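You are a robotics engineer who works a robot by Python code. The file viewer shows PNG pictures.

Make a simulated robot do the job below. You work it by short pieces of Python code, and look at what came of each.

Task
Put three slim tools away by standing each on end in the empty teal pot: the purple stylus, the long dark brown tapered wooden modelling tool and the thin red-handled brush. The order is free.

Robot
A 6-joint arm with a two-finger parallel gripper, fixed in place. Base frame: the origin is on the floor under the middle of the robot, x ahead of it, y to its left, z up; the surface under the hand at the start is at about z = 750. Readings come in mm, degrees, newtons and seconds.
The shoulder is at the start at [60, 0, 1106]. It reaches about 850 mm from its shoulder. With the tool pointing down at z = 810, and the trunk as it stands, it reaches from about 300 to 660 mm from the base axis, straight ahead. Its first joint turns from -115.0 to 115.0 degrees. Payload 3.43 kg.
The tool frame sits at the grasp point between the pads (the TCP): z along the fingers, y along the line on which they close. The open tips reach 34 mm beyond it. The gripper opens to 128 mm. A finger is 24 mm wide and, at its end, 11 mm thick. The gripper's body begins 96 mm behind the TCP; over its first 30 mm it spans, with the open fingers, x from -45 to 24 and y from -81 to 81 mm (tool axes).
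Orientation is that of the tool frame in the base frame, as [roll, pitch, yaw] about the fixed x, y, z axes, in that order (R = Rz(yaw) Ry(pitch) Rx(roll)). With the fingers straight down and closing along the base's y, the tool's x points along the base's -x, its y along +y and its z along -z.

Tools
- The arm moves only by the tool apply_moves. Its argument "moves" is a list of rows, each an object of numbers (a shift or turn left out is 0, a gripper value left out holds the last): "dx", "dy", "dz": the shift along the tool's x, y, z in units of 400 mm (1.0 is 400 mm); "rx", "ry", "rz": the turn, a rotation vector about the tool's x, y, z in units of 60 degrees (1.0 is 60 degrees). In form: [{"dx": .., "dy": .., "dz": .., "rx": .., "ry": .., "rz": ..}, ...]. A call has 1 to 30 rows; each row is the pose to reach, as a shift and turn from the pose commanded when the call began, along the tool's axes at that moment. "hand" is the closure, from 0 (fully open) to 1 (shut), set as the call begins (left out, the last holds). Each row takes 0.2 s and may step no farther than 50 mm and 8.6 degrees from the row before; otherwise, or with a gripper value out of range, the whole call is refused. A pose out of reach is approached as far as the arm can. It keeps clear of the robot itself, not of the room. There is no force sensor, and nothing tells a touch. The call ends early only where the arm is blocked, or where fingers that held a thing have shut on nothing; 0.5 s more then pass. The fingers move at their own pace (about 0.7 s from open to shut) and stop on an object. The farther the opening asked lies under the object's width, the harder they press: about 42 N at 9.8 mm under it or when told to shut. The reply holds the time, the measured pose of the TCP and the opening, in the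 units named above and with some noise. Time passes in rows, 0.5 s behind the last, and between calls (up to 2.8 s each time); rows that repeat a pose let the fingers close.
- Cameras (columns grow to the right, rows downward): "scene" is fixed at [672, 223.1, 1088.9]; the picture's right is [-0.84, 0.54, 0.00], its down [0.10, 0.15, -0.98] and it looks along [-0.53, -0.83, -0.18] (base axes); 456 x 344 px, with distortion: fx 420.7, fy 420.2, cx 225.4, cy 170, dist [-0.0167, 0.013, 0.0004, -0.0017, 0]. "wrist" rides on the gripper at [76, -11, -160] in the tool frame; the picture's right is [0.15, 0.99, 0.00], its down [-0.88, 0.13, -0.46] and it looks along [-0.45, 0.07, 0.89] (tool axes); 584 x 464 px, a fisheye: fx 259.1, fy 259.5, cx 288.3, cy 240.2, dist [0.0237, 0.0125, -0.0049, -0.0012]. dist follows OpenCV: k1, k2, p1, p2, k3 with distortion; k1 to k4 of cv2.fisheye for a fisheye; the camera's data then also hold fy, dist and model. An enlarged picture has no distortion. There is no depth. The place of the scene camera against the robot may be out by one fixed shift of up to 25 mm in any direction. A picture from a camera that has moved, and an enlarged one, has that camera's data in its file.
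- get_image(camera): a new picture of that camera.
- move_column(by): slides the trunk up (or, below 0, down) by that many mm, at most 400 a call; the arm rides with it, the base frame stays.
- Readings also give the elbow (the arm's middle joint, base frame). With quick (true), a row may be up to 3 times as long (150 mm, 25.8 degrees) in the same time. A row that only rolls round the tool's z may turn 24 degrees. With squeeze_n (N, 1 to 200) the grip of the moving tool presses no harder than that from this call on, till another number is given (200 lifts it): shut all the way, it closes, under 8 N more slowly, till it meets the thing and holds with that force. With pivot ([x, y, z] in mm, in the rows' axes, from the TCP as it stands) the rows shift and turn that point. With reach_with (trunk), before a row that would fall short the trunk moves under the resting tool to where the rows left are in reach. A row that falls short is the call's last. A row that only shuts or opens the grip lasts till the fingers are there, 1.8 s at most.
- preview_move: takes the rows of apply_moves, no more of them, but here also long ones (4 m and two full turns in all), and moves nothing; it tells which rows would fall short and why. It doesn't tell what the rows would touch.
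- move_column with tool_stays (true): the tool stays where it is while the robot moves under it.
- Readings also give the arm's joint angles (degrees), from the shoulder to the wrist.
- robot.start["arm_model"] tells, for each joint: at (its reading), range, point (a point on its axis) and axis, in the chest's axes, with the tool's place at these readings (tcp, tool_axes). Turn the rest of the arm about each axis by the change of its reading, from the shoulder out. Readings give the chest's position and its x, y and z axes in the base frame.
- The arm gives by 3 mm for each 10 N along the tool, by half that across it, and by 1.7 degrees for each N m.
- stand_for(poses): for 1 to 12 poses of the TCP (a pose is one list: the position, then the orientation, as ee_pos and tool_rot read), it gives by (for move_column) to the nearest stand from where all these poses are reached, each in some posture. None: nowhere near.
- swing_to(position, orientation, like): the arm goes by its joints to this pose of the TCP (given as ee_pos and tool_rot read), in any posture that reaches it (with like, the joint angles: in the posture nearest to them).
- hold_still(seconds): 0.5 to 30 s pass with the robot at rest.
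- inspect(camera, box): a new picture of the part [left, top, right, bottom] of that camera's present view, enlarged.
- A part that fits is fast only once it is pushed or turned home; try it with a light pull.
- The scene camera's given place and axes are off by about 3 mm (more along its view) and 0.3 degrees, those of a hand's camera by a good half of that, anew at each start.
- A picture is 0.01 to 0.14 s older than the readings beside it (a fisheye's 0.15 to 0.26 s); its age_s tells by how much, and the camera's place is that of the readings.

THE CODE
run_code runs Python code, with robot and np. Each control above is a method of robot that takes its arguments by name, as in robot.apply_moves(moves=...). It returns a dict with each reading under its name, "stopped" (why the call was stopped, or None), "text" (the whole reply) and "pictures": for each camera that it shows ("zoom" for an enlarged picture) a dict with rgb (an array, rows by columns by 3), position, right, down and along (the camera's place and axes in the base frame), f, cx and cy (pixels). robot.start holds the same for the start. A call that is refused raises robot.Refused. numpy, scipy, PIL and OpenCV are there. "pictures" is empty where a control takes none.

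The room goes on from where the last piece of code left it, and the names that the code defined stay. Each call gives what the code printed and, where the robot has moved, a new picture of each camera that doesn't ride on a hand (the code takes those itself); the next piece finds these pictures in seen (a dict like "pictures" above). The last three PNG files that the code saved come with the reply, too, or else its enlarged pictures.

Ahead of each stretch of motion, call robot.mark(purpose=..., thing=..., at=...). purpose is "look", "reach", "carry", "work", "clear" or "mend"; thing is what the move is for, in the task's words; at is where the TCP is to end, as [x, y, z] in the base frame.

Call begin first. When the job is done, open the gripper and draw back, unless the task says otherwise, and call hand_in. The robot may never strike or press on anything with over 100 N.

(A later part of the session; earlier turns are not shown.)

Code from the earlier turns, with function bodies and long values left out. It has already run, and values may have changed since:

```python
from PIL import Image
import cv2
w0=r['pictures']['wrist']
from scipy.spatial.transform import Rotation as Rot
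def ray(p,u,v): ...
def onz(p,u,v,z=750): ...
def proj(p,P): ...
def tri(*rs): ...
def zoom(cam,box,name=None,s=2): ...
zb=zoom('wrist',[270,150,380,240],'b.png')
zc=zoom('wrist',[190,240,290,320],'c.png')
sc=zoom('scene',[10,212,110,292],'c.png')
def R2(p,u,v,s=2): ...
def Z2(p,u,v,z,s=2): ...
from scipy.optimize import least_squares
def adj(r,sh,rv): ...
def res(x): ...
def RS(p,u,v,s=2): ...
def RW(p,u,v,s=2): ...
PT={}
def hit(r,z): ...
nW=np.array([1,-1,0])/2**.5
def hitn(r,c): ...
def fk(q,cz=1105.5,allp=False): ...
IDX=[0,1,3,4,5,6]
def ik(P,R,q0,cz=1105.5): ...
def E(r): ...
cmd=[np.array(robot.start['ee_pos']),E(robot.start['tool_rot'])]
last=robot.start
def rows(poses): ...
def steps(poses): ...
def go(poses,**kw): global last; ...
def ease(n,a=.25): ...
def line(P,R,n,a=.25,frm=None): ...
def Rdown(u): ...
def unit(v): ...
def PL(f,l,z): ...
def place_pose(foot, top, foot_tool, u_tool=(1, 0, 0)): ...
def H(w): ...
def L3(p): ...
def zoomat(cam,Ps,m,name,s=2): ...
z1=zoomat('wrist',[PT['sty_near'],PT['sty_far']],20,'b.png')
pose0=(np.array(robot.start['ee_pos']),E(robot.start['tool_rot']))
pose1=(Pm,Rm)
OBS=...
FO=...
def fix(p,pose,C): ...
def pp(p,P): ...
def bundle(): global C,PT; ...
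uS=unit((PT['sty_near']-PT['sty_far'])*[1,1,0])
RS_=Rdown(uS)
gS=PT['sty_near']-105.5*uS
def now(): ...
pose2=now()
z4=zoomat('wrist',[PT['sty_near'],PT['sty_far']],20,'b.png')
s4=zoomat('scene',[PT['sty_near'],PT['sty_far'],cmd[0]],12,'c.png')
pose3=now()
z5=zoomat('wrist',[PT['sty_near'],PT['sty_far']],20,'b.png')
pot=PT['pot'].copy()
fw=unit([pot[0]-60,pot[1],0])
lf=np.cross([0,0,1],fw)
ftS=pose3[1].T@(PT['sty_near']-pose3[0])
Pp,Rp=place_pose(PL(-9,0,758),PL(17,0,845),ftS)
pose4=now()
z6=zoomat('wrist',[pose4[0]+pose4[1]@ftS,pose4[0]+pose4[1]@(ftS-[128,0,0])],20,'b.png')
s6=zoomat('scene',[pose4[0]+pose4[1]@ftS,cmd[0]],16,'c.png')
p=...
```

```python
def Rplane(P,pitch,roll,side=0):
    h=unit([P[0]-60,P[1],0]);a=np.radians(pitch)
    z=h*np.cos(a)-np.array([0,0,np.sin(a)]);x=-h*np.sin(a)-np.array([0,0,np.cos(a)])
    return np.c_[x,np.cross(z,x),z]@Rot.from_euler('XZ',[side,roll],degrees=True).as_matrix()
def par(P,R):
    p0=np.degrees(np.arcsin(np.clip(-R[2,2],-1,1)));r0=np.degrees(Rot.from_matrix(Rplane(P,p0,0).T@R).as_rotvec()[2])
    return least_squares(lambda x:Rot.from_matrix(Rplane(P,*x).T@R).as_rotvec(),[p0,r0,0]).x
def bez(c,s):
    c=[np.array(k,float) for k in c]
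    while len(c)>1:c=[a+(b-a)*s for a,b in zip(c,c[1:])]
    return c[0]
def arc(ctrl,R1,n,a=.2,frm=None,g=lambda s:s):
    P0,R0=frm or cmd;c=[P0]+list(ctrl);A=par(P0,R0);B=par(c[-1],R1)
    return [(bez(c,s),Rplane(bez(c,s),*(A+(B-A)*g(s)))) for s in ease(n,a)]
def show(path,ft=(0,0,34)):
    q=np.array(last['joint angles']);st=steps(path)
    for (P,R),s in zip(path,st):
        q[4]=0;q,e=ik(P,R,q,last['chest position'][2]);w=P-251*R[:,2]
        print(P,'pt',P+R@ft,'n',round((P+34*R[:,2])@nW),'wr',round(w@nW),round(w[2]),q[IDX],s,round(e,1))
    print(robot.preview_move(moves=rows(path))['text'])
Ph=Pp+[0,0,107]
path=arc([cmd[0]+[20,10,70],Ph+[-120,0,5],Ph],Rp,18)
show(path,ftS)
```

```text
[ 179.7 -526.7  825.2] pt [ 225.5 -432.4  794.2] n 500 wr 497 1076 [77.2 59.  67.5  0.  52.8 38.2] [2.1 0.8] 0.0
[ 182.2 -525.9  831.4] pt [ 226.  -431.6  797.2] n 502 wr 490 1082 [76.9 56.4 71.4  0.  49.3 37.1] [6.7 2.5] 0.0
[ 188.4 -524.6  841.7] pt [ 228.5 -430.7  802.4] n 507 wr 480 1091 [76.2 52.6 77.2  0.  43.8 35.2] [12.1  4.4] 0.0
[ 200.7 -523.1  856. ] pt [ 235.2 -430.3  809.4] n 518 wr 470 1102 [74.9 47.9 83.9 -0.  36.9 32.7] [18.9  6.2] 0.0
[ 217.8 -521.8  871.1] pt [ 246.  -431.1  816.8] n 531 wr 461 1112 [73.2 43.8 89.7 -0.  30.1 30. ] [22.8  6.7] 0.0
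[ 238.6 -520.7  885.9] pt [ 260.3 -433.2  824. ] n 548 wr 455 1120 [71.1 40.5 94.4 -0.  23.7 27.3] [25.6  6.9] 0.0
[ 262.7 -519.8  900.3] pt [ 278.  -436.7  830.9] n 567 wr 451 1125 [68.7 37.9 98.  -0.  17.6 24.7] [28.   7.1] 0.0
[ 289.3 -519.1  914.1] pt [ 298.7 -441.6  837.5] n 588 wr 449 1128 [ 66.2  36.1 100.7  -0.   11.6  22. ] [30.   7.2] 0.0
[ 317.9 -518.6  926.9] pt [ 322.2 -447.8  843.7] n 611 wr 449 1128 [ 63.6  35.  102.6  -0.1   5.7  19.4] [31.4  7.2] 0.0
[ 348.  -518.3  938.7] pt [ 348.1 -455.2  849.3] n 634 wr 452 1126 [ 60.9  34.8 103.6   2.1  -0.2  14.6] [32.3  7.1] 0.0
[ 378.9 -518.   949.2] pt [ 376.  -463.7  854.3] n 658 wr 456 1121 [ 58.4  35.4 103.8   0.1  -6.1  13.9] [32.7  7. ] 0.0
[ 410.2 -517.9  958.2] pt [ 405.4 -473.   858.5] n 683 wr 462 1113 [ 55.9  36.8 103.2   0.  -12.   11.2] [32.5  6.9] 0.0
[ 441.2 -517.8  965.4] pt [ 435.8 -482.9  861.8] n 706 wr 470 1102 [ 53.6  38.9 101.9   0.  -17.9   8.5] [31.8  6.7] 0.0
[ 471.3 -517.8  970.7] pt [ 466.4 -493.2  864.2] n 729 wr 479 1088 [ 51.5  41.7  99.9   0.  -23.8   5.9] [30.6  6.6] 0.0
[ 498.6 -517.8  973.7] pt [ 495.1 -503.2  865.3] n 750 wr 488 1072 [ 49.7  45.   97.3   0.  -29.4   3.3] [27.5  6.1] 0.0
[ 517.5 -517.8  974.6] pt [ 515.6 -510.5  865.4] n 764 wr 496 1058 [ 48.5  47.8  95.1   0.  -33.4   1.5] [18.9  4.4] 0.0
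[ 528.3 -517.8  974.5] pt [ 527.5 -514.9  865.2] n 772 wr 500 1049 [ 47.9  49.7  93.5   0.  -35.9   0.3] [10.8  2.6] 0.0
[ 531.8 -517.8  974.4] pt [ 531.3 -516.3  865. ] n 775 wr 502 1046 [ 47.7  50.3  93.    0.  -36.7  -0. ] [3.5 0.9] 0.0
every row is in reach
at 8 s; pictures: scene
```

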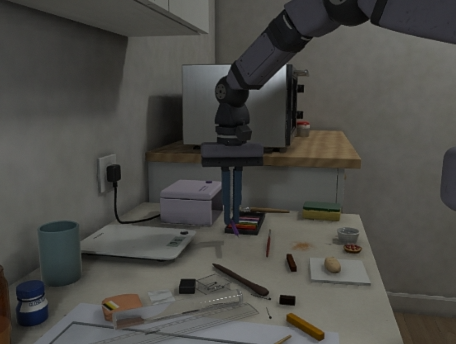

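```python
path=arc([cmd[0]+[20,10,70],Ph+[-120,0,8],Ph],Rp,19)
robot.mark(purpose='carry',thing='purple stylus',at=L3(Pp))
go(path)
pose5=now()
def wfull(name='a.png'):
    p=robot.get_image(camera='wrist')['pictures']['wrist'];Image.fromarray(p['rgb']).resize((1168,928),Image.LANCZOS).save(name);return p
wfull()
def over(p,ps,name,pts=(),rim=True):
    h,w=p['rgb'].shape[:2];im=np.array(Image.fromarray(p['rgb']).resize((2*w,2*h),Image.LANCZOS));im=(255*(im/255.)**.7).astype(np.uint8);q=fix(p,ps,C)
    if rim:
        for a in np.arange(0,6.28,.2): cv2.circle(im,tuple(int(round(v)) for v in pp(q,pot+[30*np.cos(a),30*np.sin(a),0])),1,(255,255,0),-1)
    for P in pts: cv2.circle(im,tuple(int(round(v)) for v in pp(q,P)),3,(255,0,0),-1)
    Image.fromarray(im).save(name)
ft=pose5[0]+pose5[1]@ftS
z7=zoomat('wrist',[PL(-40,0,830),PL(30,0,900),PL(0,35,845),PL(0,-35,845)],12,None)
s7=zoomat('scene',[PL(0,0,820),cmd[0]],20,None)
over(z7,pose5,'b.png',[ft]);over(s7,None,'c.png',[ft])
```

```text
t: 11.9
ee_pos: [531.7, -516.9, 973.7]
tool_rot: [179.3, 73.4, 131.7]
width: 7.6
joint angles: [47.7, 50.5, 0.0, 93.1, -0.2, -37.2, 0.3]
elbow: [227.4, -184.5, 1267.3]
joints allow a turn about the tool's z of: [170.0, -170.0]
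trunk travel left (down, up): [-786.0, 204.0]
chest position: [0.1, -0.3, 1105.5]
chest axes: [[1.0, 0.0, -0.0001], [0.0, 1.0, 0.0001], [0.0001, -0.0001, 1.0]]
stopped None err [-0.1  0.9 -0.7] [ 0.1 -0.2  0. ]
at 12 s; pictures: scene, a.png, b.png, c.png
```

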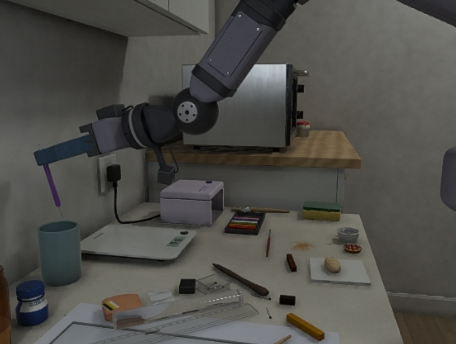

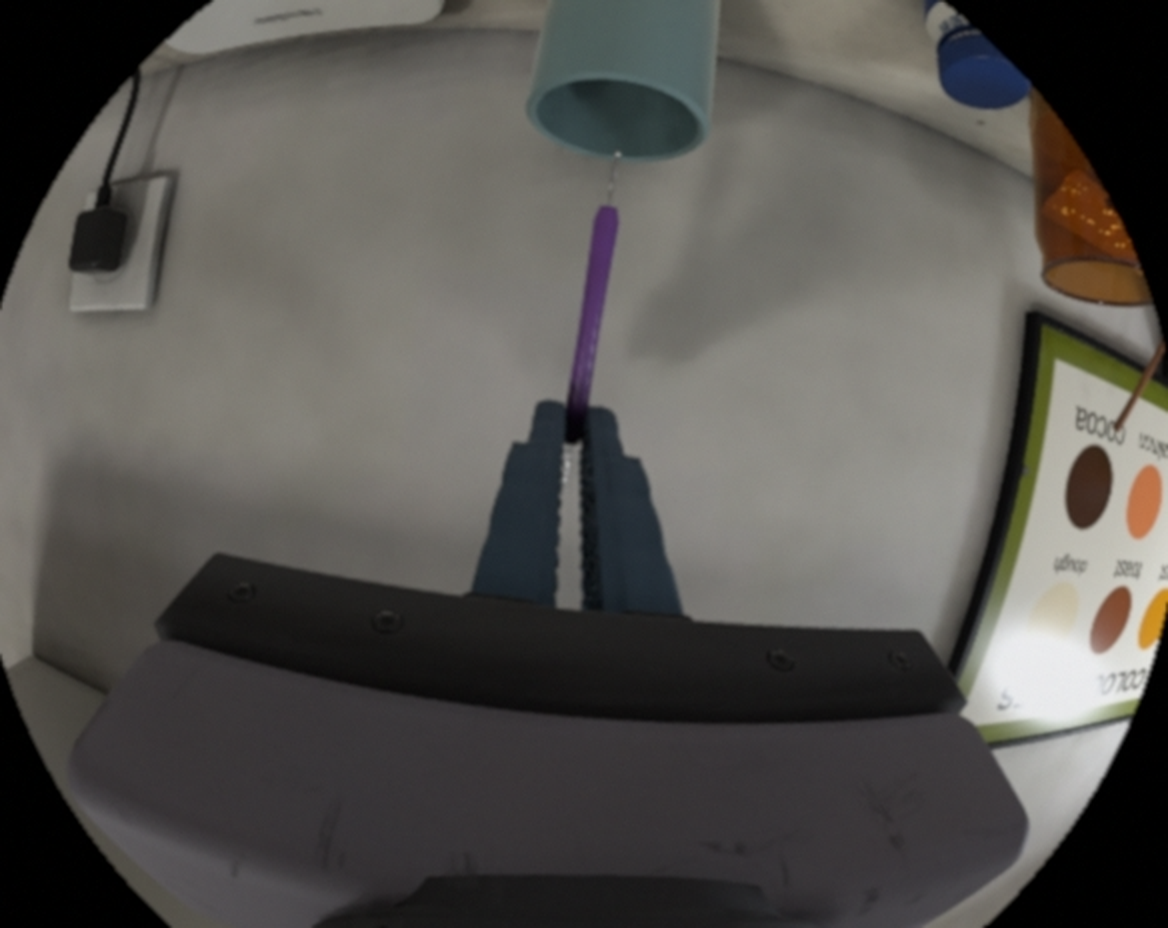

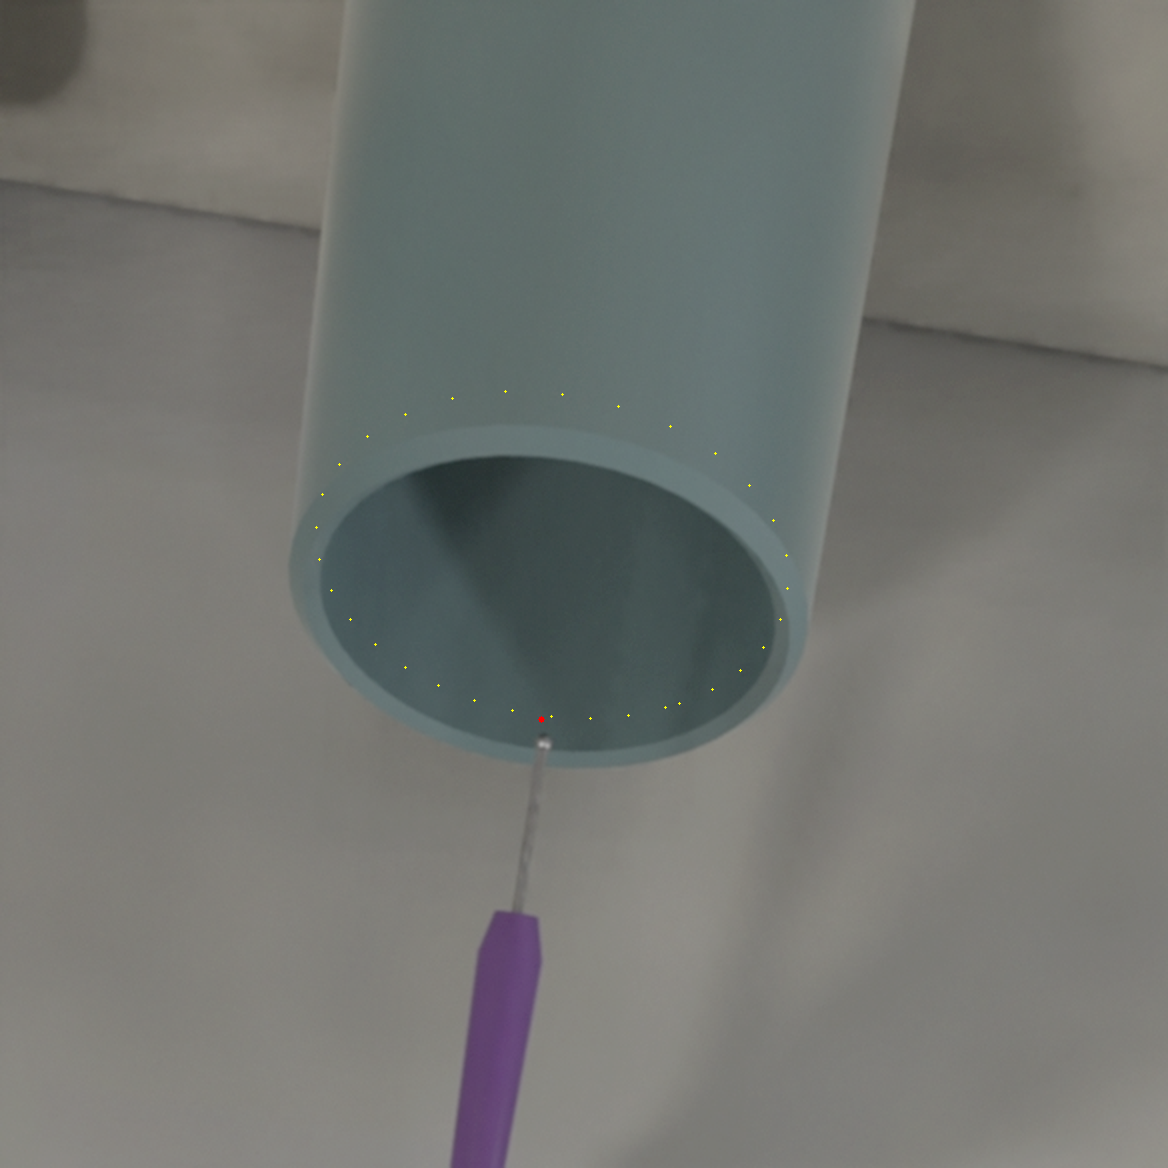

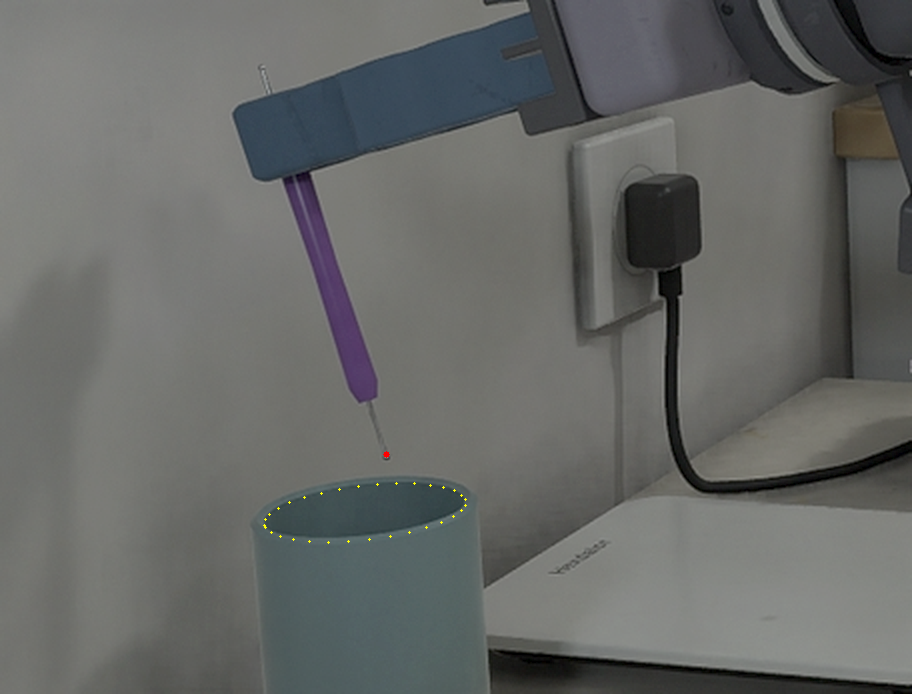

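```python
def camR(p): return Rot.from_matrix(np.c_[p['right'],p['down'],p['along']]).as_matrix()
Rtc=pose0[1].T@camR(w0);ttc=pose0[1].T@(w0['position']-pose0[0]);print(ttc)
ttc=np.array([76,-11.2,-159.8])
def tp(p):
    R=camR(p)@Rtc.T;return (p['position']-R@ttc,R)
for p,ps in((z1,pose1),(z4,pose2),(z5,pose3),(z6,pose4),(z7,pose5)):
    t=tp(p);print(t[0],t[0]-ps[0],np.degrees(Rot.from_matrix(t[1]@ps[1].T).as_rotvec()))
OBS=[(n,p,u,v,None if ps is None else tp(p),sg) for n,p,u,v,ps,sg in OBS]
OBS+=[('sty_near',z4,638,139,tp(z4),2),('sty_far',z4,494,1060,tp(z4),2),('spot',z4,114,641,tp(z4),2),('held',z7,544,741,tp(z7),2),('held',s7,386,456,None,1)]
FO=[(p,u,v,tp(z1) if ps is pose1 else tp(w0),sx,sy,w,isw) for p,u,v,ps,sx,sy,w,isw in FO]
FO+=[(s4,349,360,tp(z4),1,1,30.1,False),(s4,532,351,tp(z4),1,-1,30.1,False)]
bundle()
def rayc(p,ps,u,v): return R2(fix(p,ps,C),u,v)
rimobs=[(z7,tp(z7),[(321,578),(520,456),(775,628),(590,751),(405,475)]),(zc,tp(zc),[(297,670),(582,690),(430,571)]),(sc,None,[(279,150),(601,108),(480,83),(400,172)])]
def f(x): return [np.linalg.norm(hit(rayc(p,ps,*uv),x[2])[:2]-x[:2])-x[3] for p,ps,L in rimobs for uv in L]
s=least_squares(f,[537,-524,845,30]);print(s.x,s.fun)
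t=tp(z7);print(t[1].T@(PT['held']-t[0]))
```

```text
[  76.   -11.3 -159.5]
[ 179.9 -530.2  820.6] [-0.7  2.4  0.1] [0.  0.2 0.1]
[ 179.  -526.   784.9] [-0.9  1.7 -1.3] [0.  0.  0.2]
[ 178.  -527.6  784.9] [-1.4  0.3  0.5] [ 0. -0. -0.]
[ 178.1 -525.6  824.8] [-0.7 -0.3  0.1] [0.2 0.1 0. ]
[ 533.5 -517.6  974.6] [ 1.8 -0.7  0.9] [-0.3 -0.  -0. ]
[0.51, -9.94, -14.02, 0.29, -0.07, -0.08, -0.09, 0.46, 1.65, -0.33, 0.01, 0.05, 11.67, 1.11, 33.35] 45.04688819066646 3.845304958333031
br_end [ 175.9 -401.5  753.5] [0.3 0.3 0.5]
br_fer [ 101.4 -487.3  754.7] [0.6 0.4 1.4]
br_tip [  65.  -528.7  753.8] [0.9 0.9 1.5]
held [ 531.4 -514.9  865.1] [0.6 0.6 0.6]
pin1 [ 279.5 -263.6  753.4] [0.7 0.5 0.8]
pin1tip [ 294.4 -294.   751.6] [0.6 0.5 0.8]
pin2 [ 314.2 -219.5  753.7] [0.8 0.6 0.9]
pin2tip [ 300.1 -246.5  752.1] [0.7 0.6 0.8]
pot [ 537.  -524.   845.2] [0.7 0.9 0.8]
sb_far [ 178.2 -529.3  757.1] [0.4 0.8 3.4]
sb_near [ 218.5 -449.2  747.3] [0.6 0.3 5.7]
spot [ 137.4 -466.6  750.1] [0.3 0.3 0.5]
spot2 [  67.9 -499.6  750.5] [0.4 0.4 1.2]
sty_far [ 169.8 -546.8  754.2] [0.2 0.3 0.6]
sty_near [ 226.  -431.9  755. ] [0.3 0.3 0.5]
wood_fat [ 276.4 -273.7  757.6] [1.2 1.2 1.3]
wood_tip [ 286.6 -426.   755.4] [0.4 0.4 0.7]
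[ 537.9 -523.6  846.4   29.6] [ 0.  -1.2 -0.3  1.5 -0.7  0.3  0.8  1.9 -0.5  1.2 -2.2 -0.8]
[106.1   0.2  27.6]
at 12 s; pictures: none, as the robot has not moved
```

```python
pot=np.array([538,-523.8,846.])
ftS=np.array([106,.3,28.5])
Pp=PL(-11.5,0,757.5)-Rp@ftS
robot.mark(purpose='carry',thing='purple stylus',at=L3(Pp))
go(line(Pp,Rp,9,.4))
def potviews(pts=()):
    global zw,zs
    zw=zoomat('wrist',[PL(-40,0,830),PL(30,0,900),PL(0,35,845),PL(0,-35,845)],12,None)
    zs=zoomat('scene',[PL(0,0,770),PL(0,0,910)],14,None)
    over(zw,tp(zw),'b.png',pts);over(zs,None,'c.png',pts)
potviews()
```

```text
t: 14.1
ee_pos: [531.7, -518.0, 867.8]
tool_rot: [179.4, 73.6, 131.8]
width: 7.6
joint angles: [47.7, 67.1, 0.0, 84.9, -0.2, -45.7, 0.3]
elbow: [253.4, -213.3, 1193.2]
joints allow a turn about the tool's z of: [170.0, -170.0]
trunk travel left (down, up): [-786.0, 204.0]
chest position: [-0.1, -0.1, 1105.5]
chest axes: [[1.0, 0.0, 0.0001], [0.0, 1.0, -0.0001], [-0.0001, 0.0001, 1.0]]
stopped None err [-0.4 -0.3  0.6] [-0.1 -0.3  0. ]
at 14 s; pictures: scene, b.png, c.png
```

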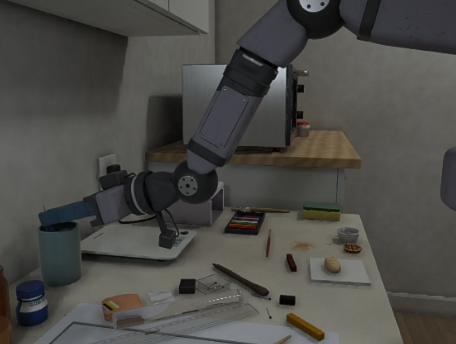

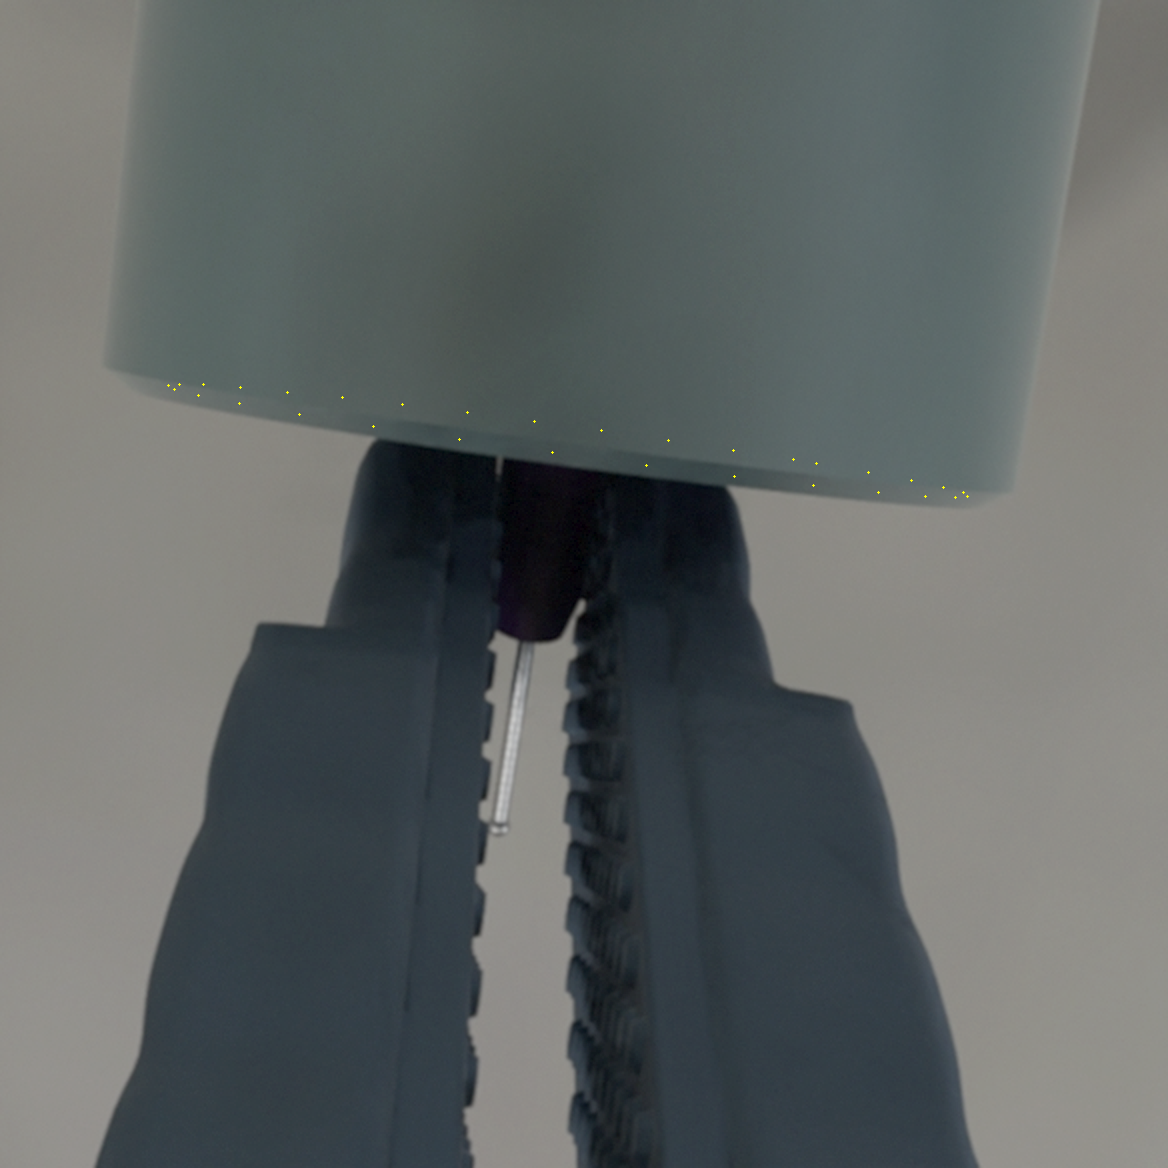

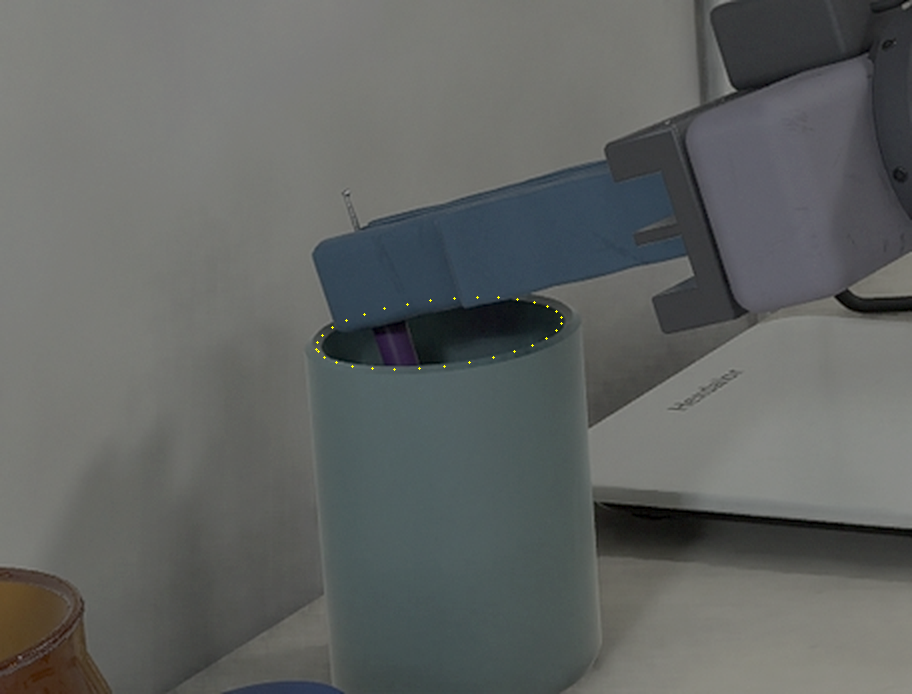

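```python
Pb=cmd[0]-45*cmd[1][:,2]+[0,0,8]
robot.mark(purpose='clear',thing='purple stylus',at=L3(Pb))
go([tuple(cmd)]+line(Pb,cmd[1],4,.4),hand=H(19))
potviews()
```

```text
t: 15.7
ee_pos: [501.8, -486.3, 889.2]
tool_rot: [179.7, 73.6, 132.2]
width: 18.7
joint angles: [47.9, 59.0, 0.0, 99.4, -0.4, -52.0, 0.2]
elbow: [242.8, -205.0, 1230.2]
joints allow a turn about the tool's z of: [170.0, -170.0]
trunk travel left (down, up): [-786.0, 204.0]
chest position: [-0.0, -0.2, 1105.5]
chest axes: [[1.0, 0.0, 0.0], [0.0, 1.0, 0.0], [0.0, 0.0, 1.0]]
stopped None err [-1.3 -0.4  1.1] [-0.1 -0.2  0.1]
at 16 s; pictures: scene, b.png, c.png
```

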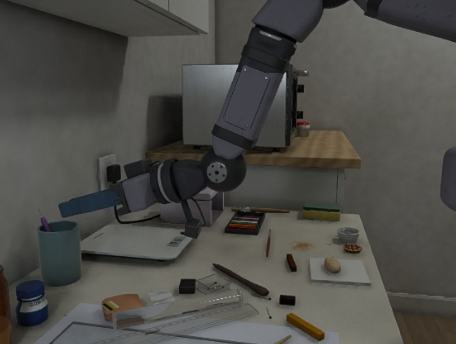

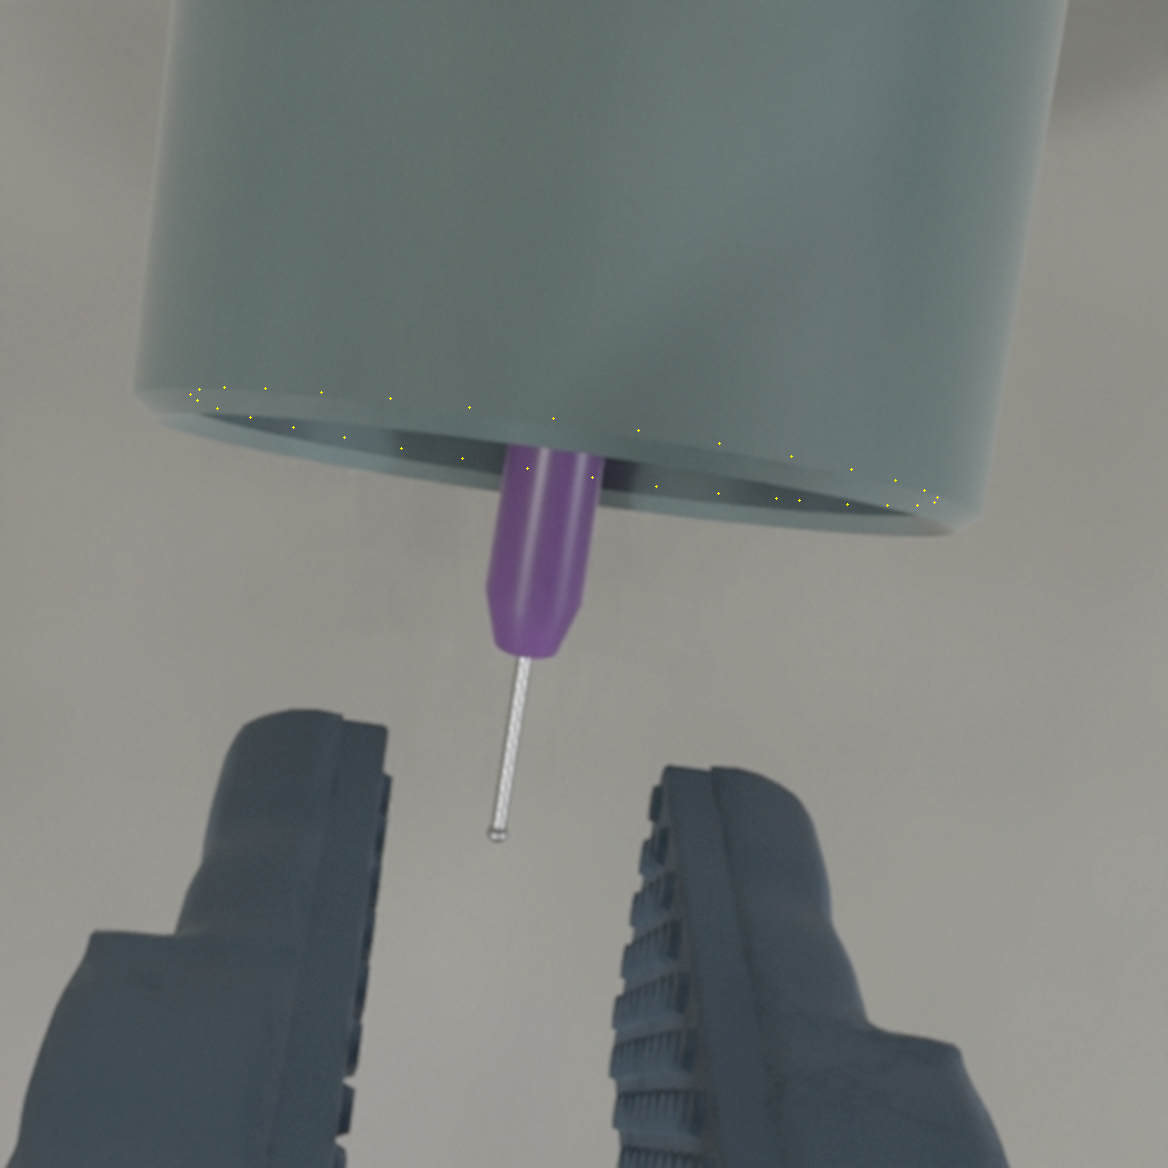

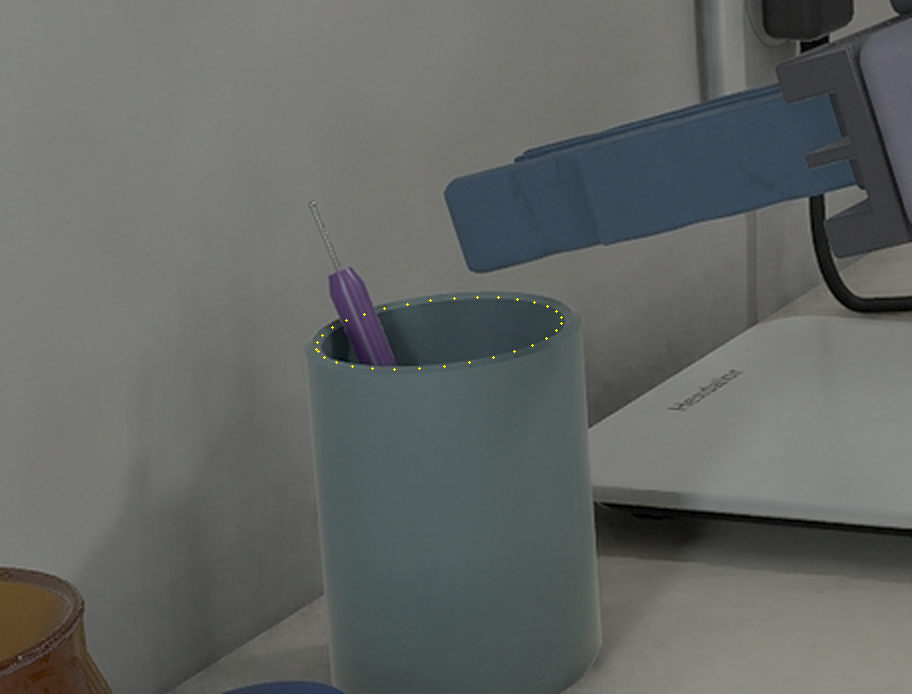

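```python
def loc(P): d=P-pot;return np.array([d@fw,d@lf,P[2]])
a,e=tri(rayc(zw,tp(zw),498,834),rayc(zs,None,312,204));b,e2=tri(rayc(zw,tp(zw),526,645),rayc(zs,None,341,273))
print(loc(a),loc(b),e,e2,loc(a+128*unit(b-a)))
pot[2]=847
uW=unit((PT['wood_fat']-PT['wood_tip'])*[1,1,0])
a=hit(rayc(zb,tp(zb),160,488),755);b=hit(rayc(zb,tp(zb),400,510),755);print(uW.tolist(),unit(b-a).tolist())
uW=unit(b-a);RW_=Rdown(uW);gW=hit(rayc(zb,tp(zb),242,495),755);print(gW,np.linalg.norm(gW-PT['wood_fat']));gW[2]=785
path=arc([cmd[0]+[-80,75,10],gW+[15,-5,100],gW+[0,0,38]],RW_,16)
show(path)
```

```text
[ 35.6   0.8 879. ] [ 28.4   0.7 860.8] [0.7, 0.7] [0.9, 0.9] [-11.6   0.4 760. ]
[-0.06674805966776645, 0.997769861506444, 0.0] [-0.05031729825989851, 0.9987332824612507, 0.0]
[ 284.5 -395.3  755. ] 121.93709223827375
[ 500.1 -483.2  888.5] pt [ 521.9 -507.1  878.2] n 728 wr 456 964 [ 47.6  58.  100.4   0.1 -50.9   0.3] [4. 1.] 0.0
[ 491.  -475.3  889.4] pt [ 512.5 -499.   877.7] n 715 wr 448 976 [ 47.8  55.3 103.6   0.1 -48.6   1.3] [12.   2.9] 0.0
[ 475.3 -463.4  890.5] pt [ 495.9 -486.4  876.3] n 695 wr 436 995 [ 48.1  50.9 108.    0.1 -44.2   2.9] [19.8  4.8] 0.0
[ 454.5 -450.1  891.1] pt [ 473.8 -472.2  873.9] n 669 wr 424 1018 [ 48.7  45.9 112.4   0.1 -38.    5. ] [24.7  6.2] 0.0
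[ 432.9 -438.6  890.7] pt [ 450.7 -459.6  870.7] n 644 wr 414 1039 [ 49.6  41.6 115.6   0.1 -31.1   7. ] [24.4  6.3] 0.0
[ 411.3 -429.   889.2] pt [ 427.3 -448.6  866.5] n 619 wr 408 1057 [ 50.7  38.  117.6   0.1 -23.7   9.1] [23.7  6.4] 0.0
[ 390.  -420.9  886.5] pt [ 404.1 -439.   861.4] n 596 wr 405 1072 [ 51.9  35.2 118.5   0.1 -16.1  11.2] [22.9  6.5] 0.0
[ 369.4 -414.3  882.6] pt [ 381.6 -430.6  855.3] n 574 wr 406 1084 [ 53.2  33.4 118.3   0.2  -8.4  13.2] [22.   6.6] 0.0
[ 350.1 -409.   877.3] pt [ 360.2 -423.3  848.1] n 554 wr 410 1093 [ 54.6  32.6 117.1   1.6  -0.7  13.9] [20.8  6.6] 0.0
[ 332.3 -404.8  870.7] pt [ 340.4 -416.8  839.9] n 535 wr 416 1098 [ 56.1  32.9 115.1  -0.1   6.8  17.7] [19.4  6.7] 0.0
[ 316.6 -401.6  862.5] pt [ 322.7 -411.1  830.5] n 519 wr 426 1099 [ 57.4  34.1 112.2  -0.   14.2  19.7] [18.   6.6] 0.0
[ 303.4 -399.1  852.9] pt [ 307.6 -406.   819.9] n 505 wr 439 1097 [ 58.6  36.4 108.4  -0.   21.5  21.7] [16.5  6.6] 0.0
[ 293.2 -397.2  841.7] pt [ 295.6 -401.3  808. ] n 493 wr 454 1090 [ 59.6  39.6 103.7  -0.   28.7  23.8] [15.3  6.4] 0.0
[ 287.5 -396.1  831.7] pt [ 288.6 -397.9  797.8] n 485 wr 468 1082 [60.1 42.8 99.3 -0.  34.3 25.4] [11.5  5. ] 0.0
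[ 285.1 -395.5  825.2] pt [ 285.4 -396.   791.3] n 482 wr 478 1076 [60.3 45.  96.4  0.  37.8 26.4] [6.9 2.9] 0.0
[ 284.5 -395.3  823. ] pt [ 284.5 -395.3  789. ] n 481 wr 481 1074 [60.4 45.7 95.4  0.  38.9 26.7] [2.3 1. ] 0.0
every row is in reach
at 16 s; pictures: scene
```

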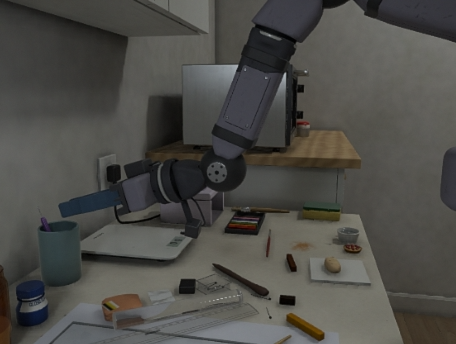

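```python
path=arc([cmd[0]+[-80,75,10],gW+[15,-5,100],gW+[0,0,38]],RW_,15)
robot.mark(purpose='reach',thing='wooden modelling tool',at=L3(gW))
go(path,hand=H(29))
wfull()
z8=zoomat('wrist',[PT['wood_tip'],PT['wood_fat']],16,None)
s8=zoomat('scene',[PT['wood_tip'],PT['wood_fat'],cmd[0]],10,None)
g=np.r_[gW[:2],755]
over(z8,tp(z8),'b.png',[PT['wood_tip'],PT['wood_fat'],g,PT['pin1']],False);over(s8,None,'c.png',[PT['wood_tip'],PT['wood_fat'],g],False)
print(tp(z8)[0]-cmd[0])
```

```text
t: 19.0
ee_pos: [285.2, -395.5, 824.5]
tool_rot: [-180.0, -0.1, 92.7]
width: 28.9
joint angles: [60.3, 45.8, 0.0, 95.3, 0.0, 39.1, 26.8]
elbow: [177.3, -203.9, 1287.4]
joints allow a turn about the tool's z of: [140.0, -200.0]
trunk travel left (down, up): [-786.0, 204.0]
chest position: [0.2, -0.3, 1105.5]
chest axes: [[1.0, 0.0, -0.0002], [0.0, 1.0, 0.0001], [0.0002, -0.0001, 1.0]]
stopped None err [ 0.7 -0.2  1.5] [ 0.1  0.  -0.2]
[0.9 1.2 1.5]
at 19 s; pictures: scene, a.png, b.png, c.png
```

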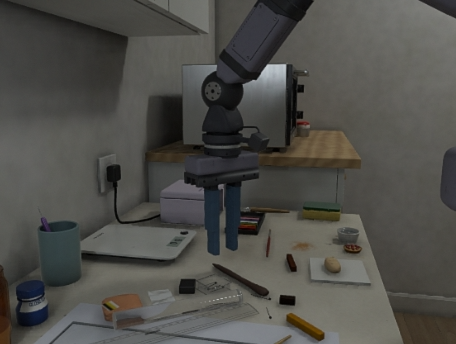

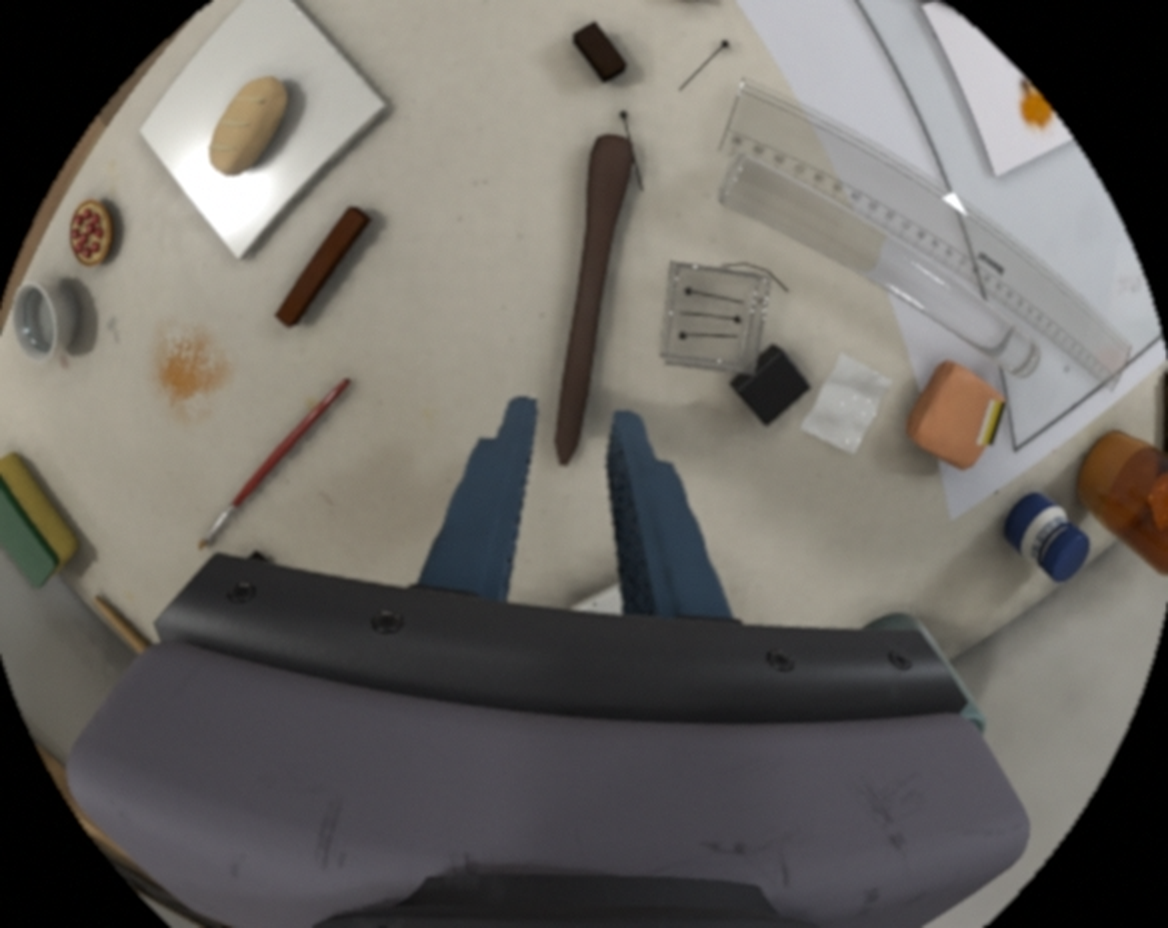

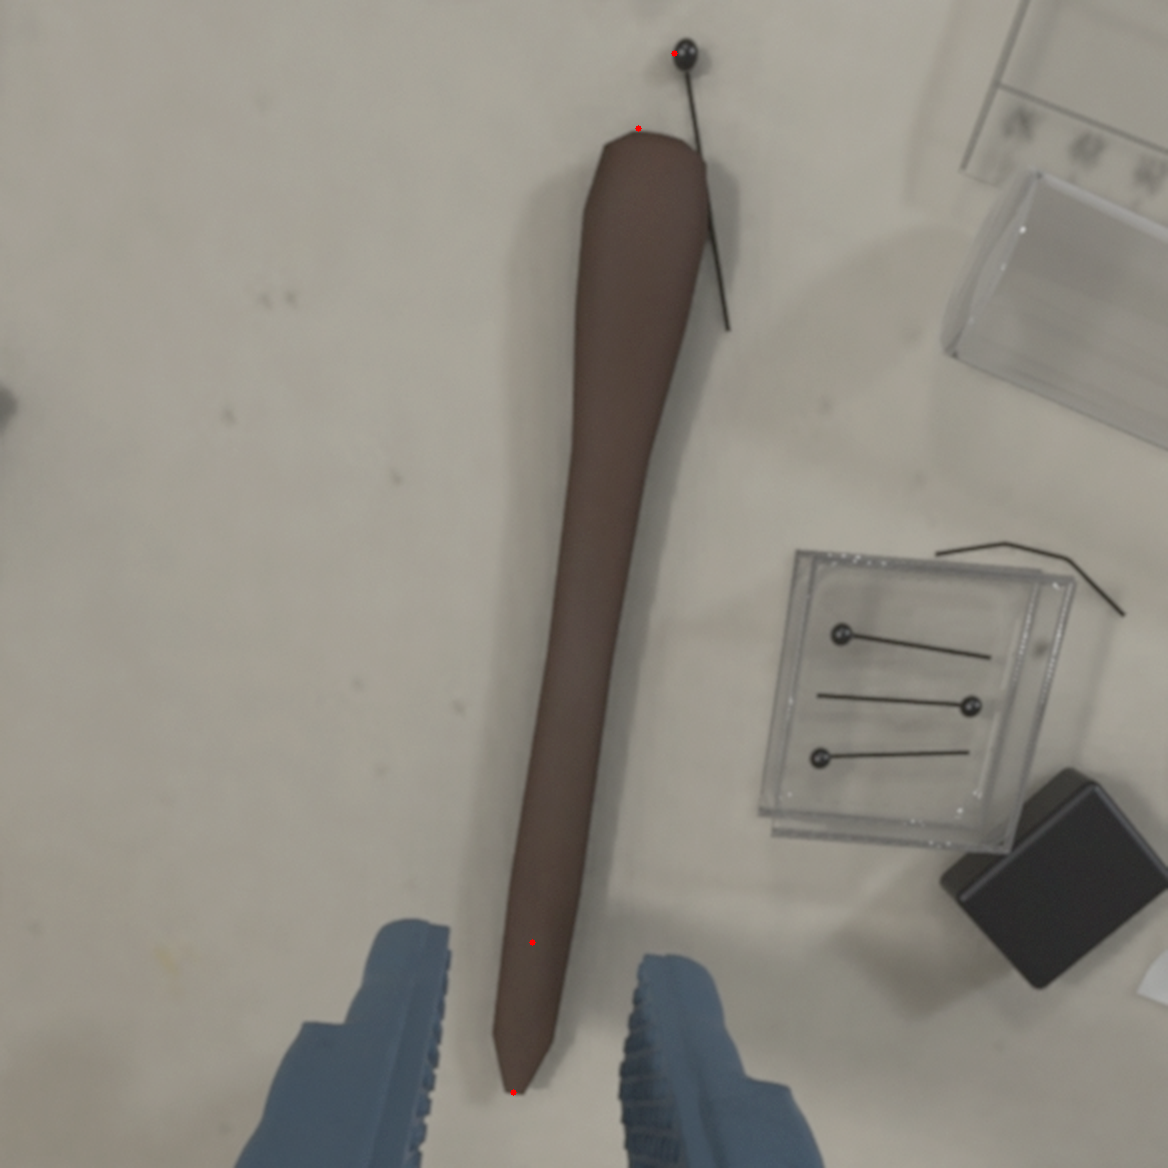

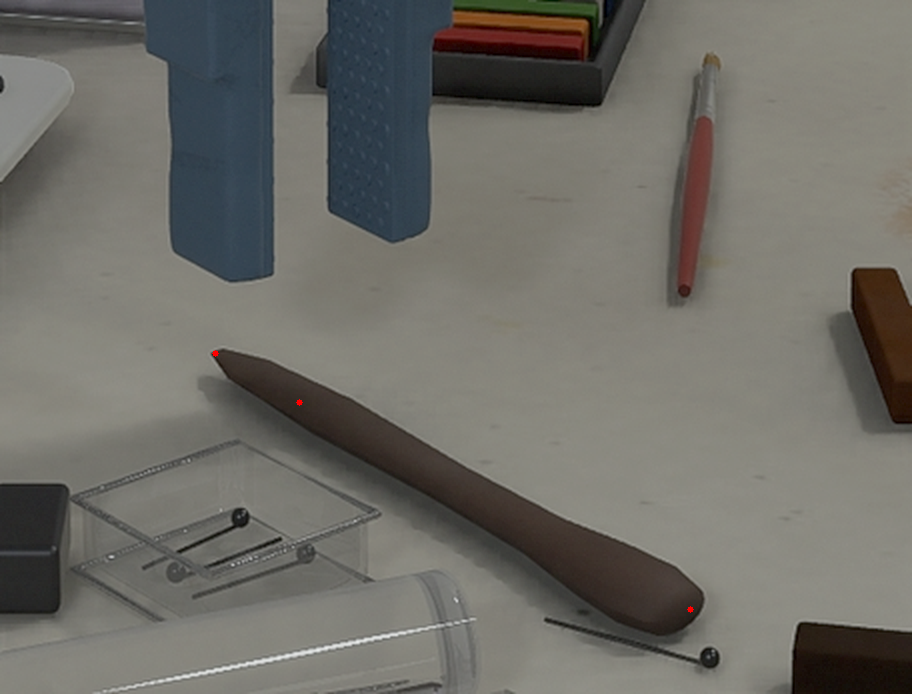

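```python
t8=tp(z8)
wf=hit(rayc(z8,t8,653,131),755.5);wt=hit(rayc(z8,t8,514,1094),755);print(wf,wt,np.linalg.norm(wf-wt))
uW=unit((wf-wt)*[1,1,0]);RW_=Rdown(uW);gW=wf-120*uW;gW[2]=785;print(gW)
robot.mark(purpose='reach',thing='wooden modelling tool',at=L3(gW))
go(line(gW-[.8,.5,1.3],RW_,5,.45))
z9=zoomat('wrist',[wf,wt],16,'b.png')
s9=zoomat('scene',[wf,wt,cmd[0]],10,'c.png')
```

```text
[ 278.6 -273.2  755.5] [ 286.9 -426.6  755. ] 153.59764959123297
[ 285.1 -393.   785. ]
t: 20.3
ee_pos: [283.8, -393.1, 784.7]
tool_rot: [-179.9, 0.0, 92.9]
width: 28.9
joint angles: [60.3, 51.0, 0.0, 94.6, -0.1, 34.5, 26.8]
elbow: [183.9, -219.0, 1268.0]
joints allow a turn about the tool's z of: [140.0, -200.0]
trunk travel left (down, up): [-786.0, 204.0]
chest position: [-0.0, -0.2, 1105.5]
chest axes: [[1.0, 0.0, 0.0], [0.0, 1.0, 0.0], [0.0, 0.0, 1.0]]
stopped None err [-0.5  0.4  1. ] [-0.   0.1 -0.2]
at 20 s; pictures: scene, b.png, c.png
```

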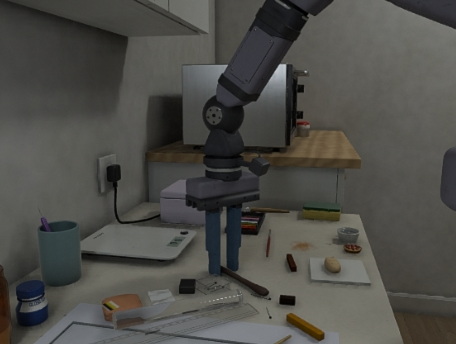

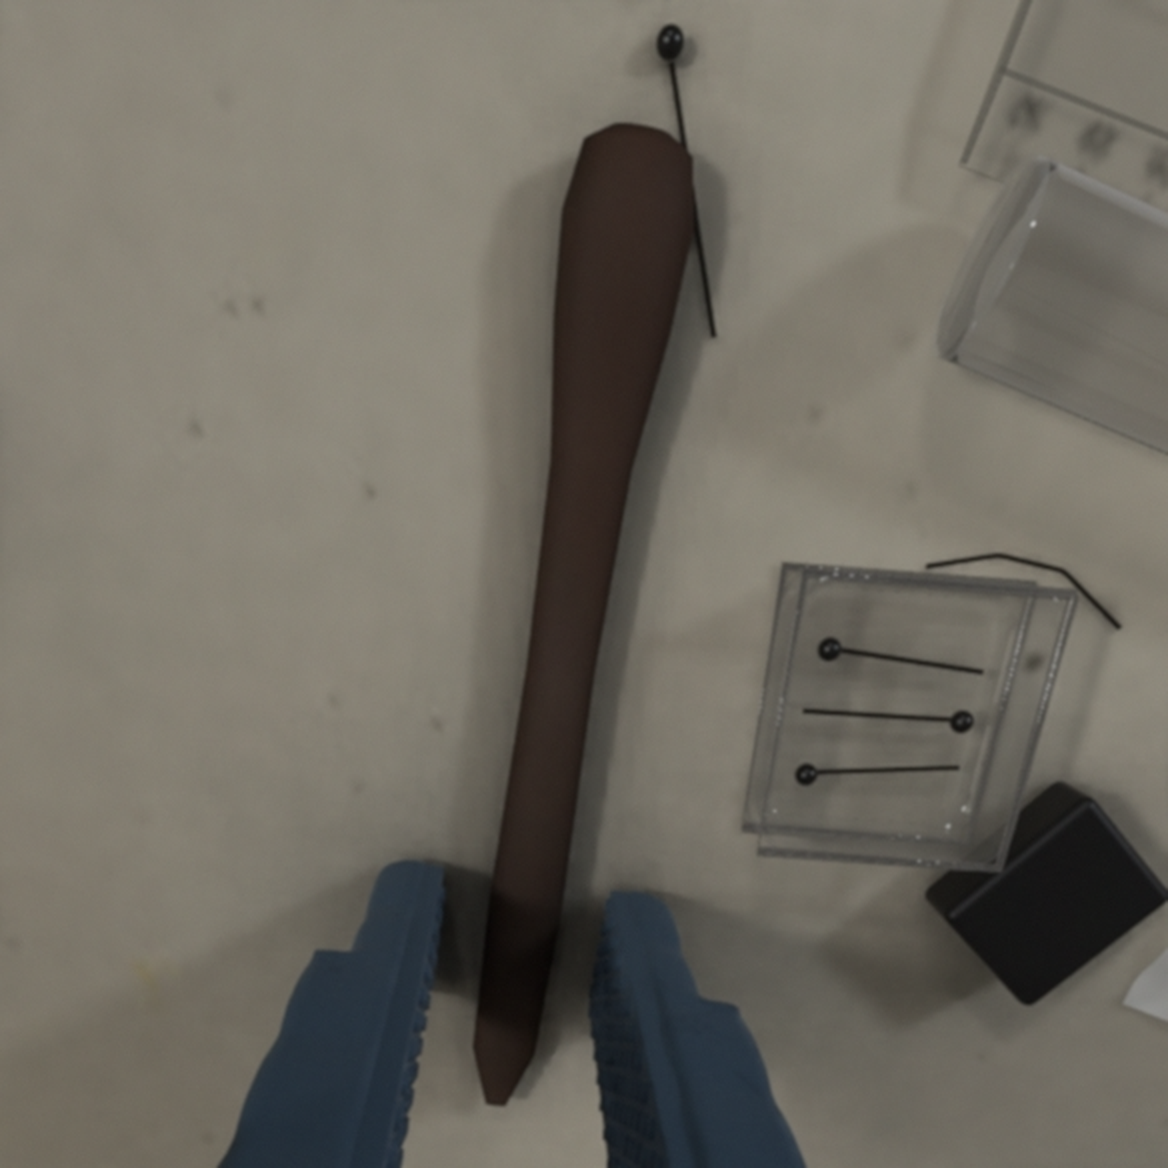

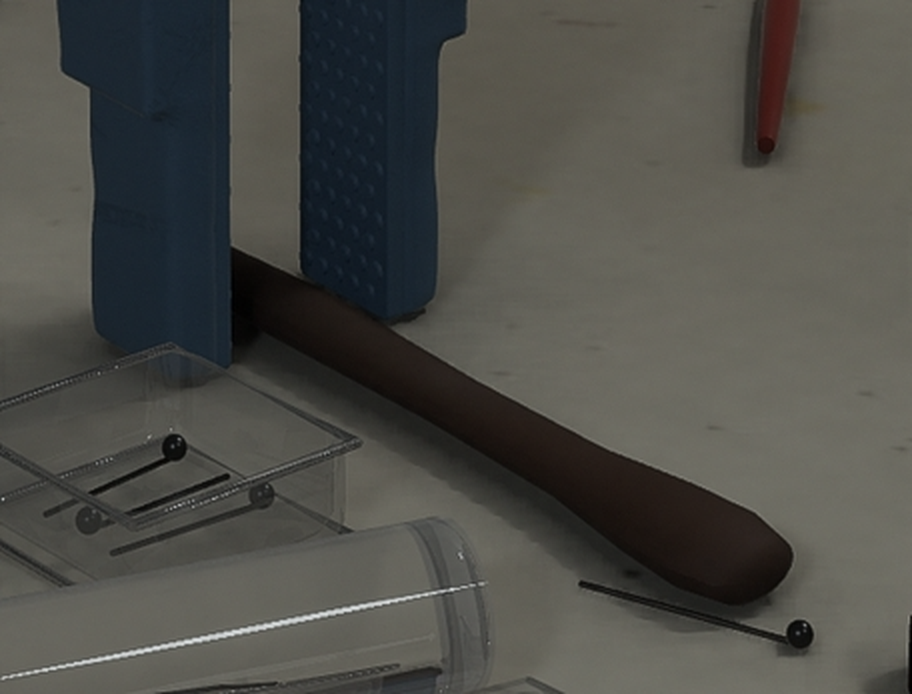

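```python
t9=tp(z9);ftW=t9[1].T@(hit(rayc(z9,t9,637,123),755.5)-t9[0]);print(ftW);ftW[1]=0
go([tuple(cmd)],hand=1.0,squeeze_n=20)
Pp,Rp=place_pose(PL(-12,13.5,758),PL(9,18.5,847),ftW)
if 7<last['width']<14:
    robot.mark(purpose='carry',thing='wooden modelling tool',at=L3(Pp))
    go(line(cmd[0]+[0,0,42],cmd[1],4,.4))
    a=cmd[0]+cmd[1]@ftW;b=cmd[0]+cmd[1]@(ftW-[153,0,0])
    z10=zoomat('wrist',[a,b],16,None);s10=zoomat('scene',[a,b,cmd[0]],16,None);t=tp(z10);a=t[0]+t[1]@ftW
    over(z10,t,'b.png',[a],False);over(s10,None,'c.png',[a],False)
```

```text
[119.2  -0.9  29.7]
t: 21.7
ee_pos: [283.7, -393.2, 784.8]
tool_rot: [180.0, 0.0, 92.9]
width: 10.7
joint angles: [60.3, 51.0, 0.0, 94.6, -0.1, 34.4, 26.8]
elbow: [183.9, -219.0, 1268.0]
joints allow a turn about the tool's z of: [140.0, -200.0]
trunk travel left (down, up): [-786.0, 204.0]
chest position: [-0.0, -0.2, 1105.5]
chest axes: [[1.0, 0.0, 0.0], [0.0, 1.0, 0.0], [0.0, 0.0, 1.0]]
stopped None err [-0.6  0.3  1.1] [ 0.  -0.  -0.2]
t: 23.1
ee_pos: [283.8, -394.5, 826.0]
tool_rot: [180.0, 0.1, 92.9]
width: 11.3
joint angles: [60.3, 45.3, 0.0, 95.9, -0.1, 38.7, 26.8]
elbow: [177.1, -204.7, 1292.8]
joints allow a turn about the tool's z of: [140.0, -200.0]
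trunk travel left (down, up): [-786.0, 204.0]
chest position: [-0.0, -0.2, 1105.5]
chest axes: [[1.0, 0.0, 0.0], [0.0, 1.0, 0.0], [0.0, 0.0, 1.0]]
stopped None err [-0.5 -1.   0.3] [-0.1 -0.  -0.2]
at 23 s; pictures: scene, b.png, c.png
```

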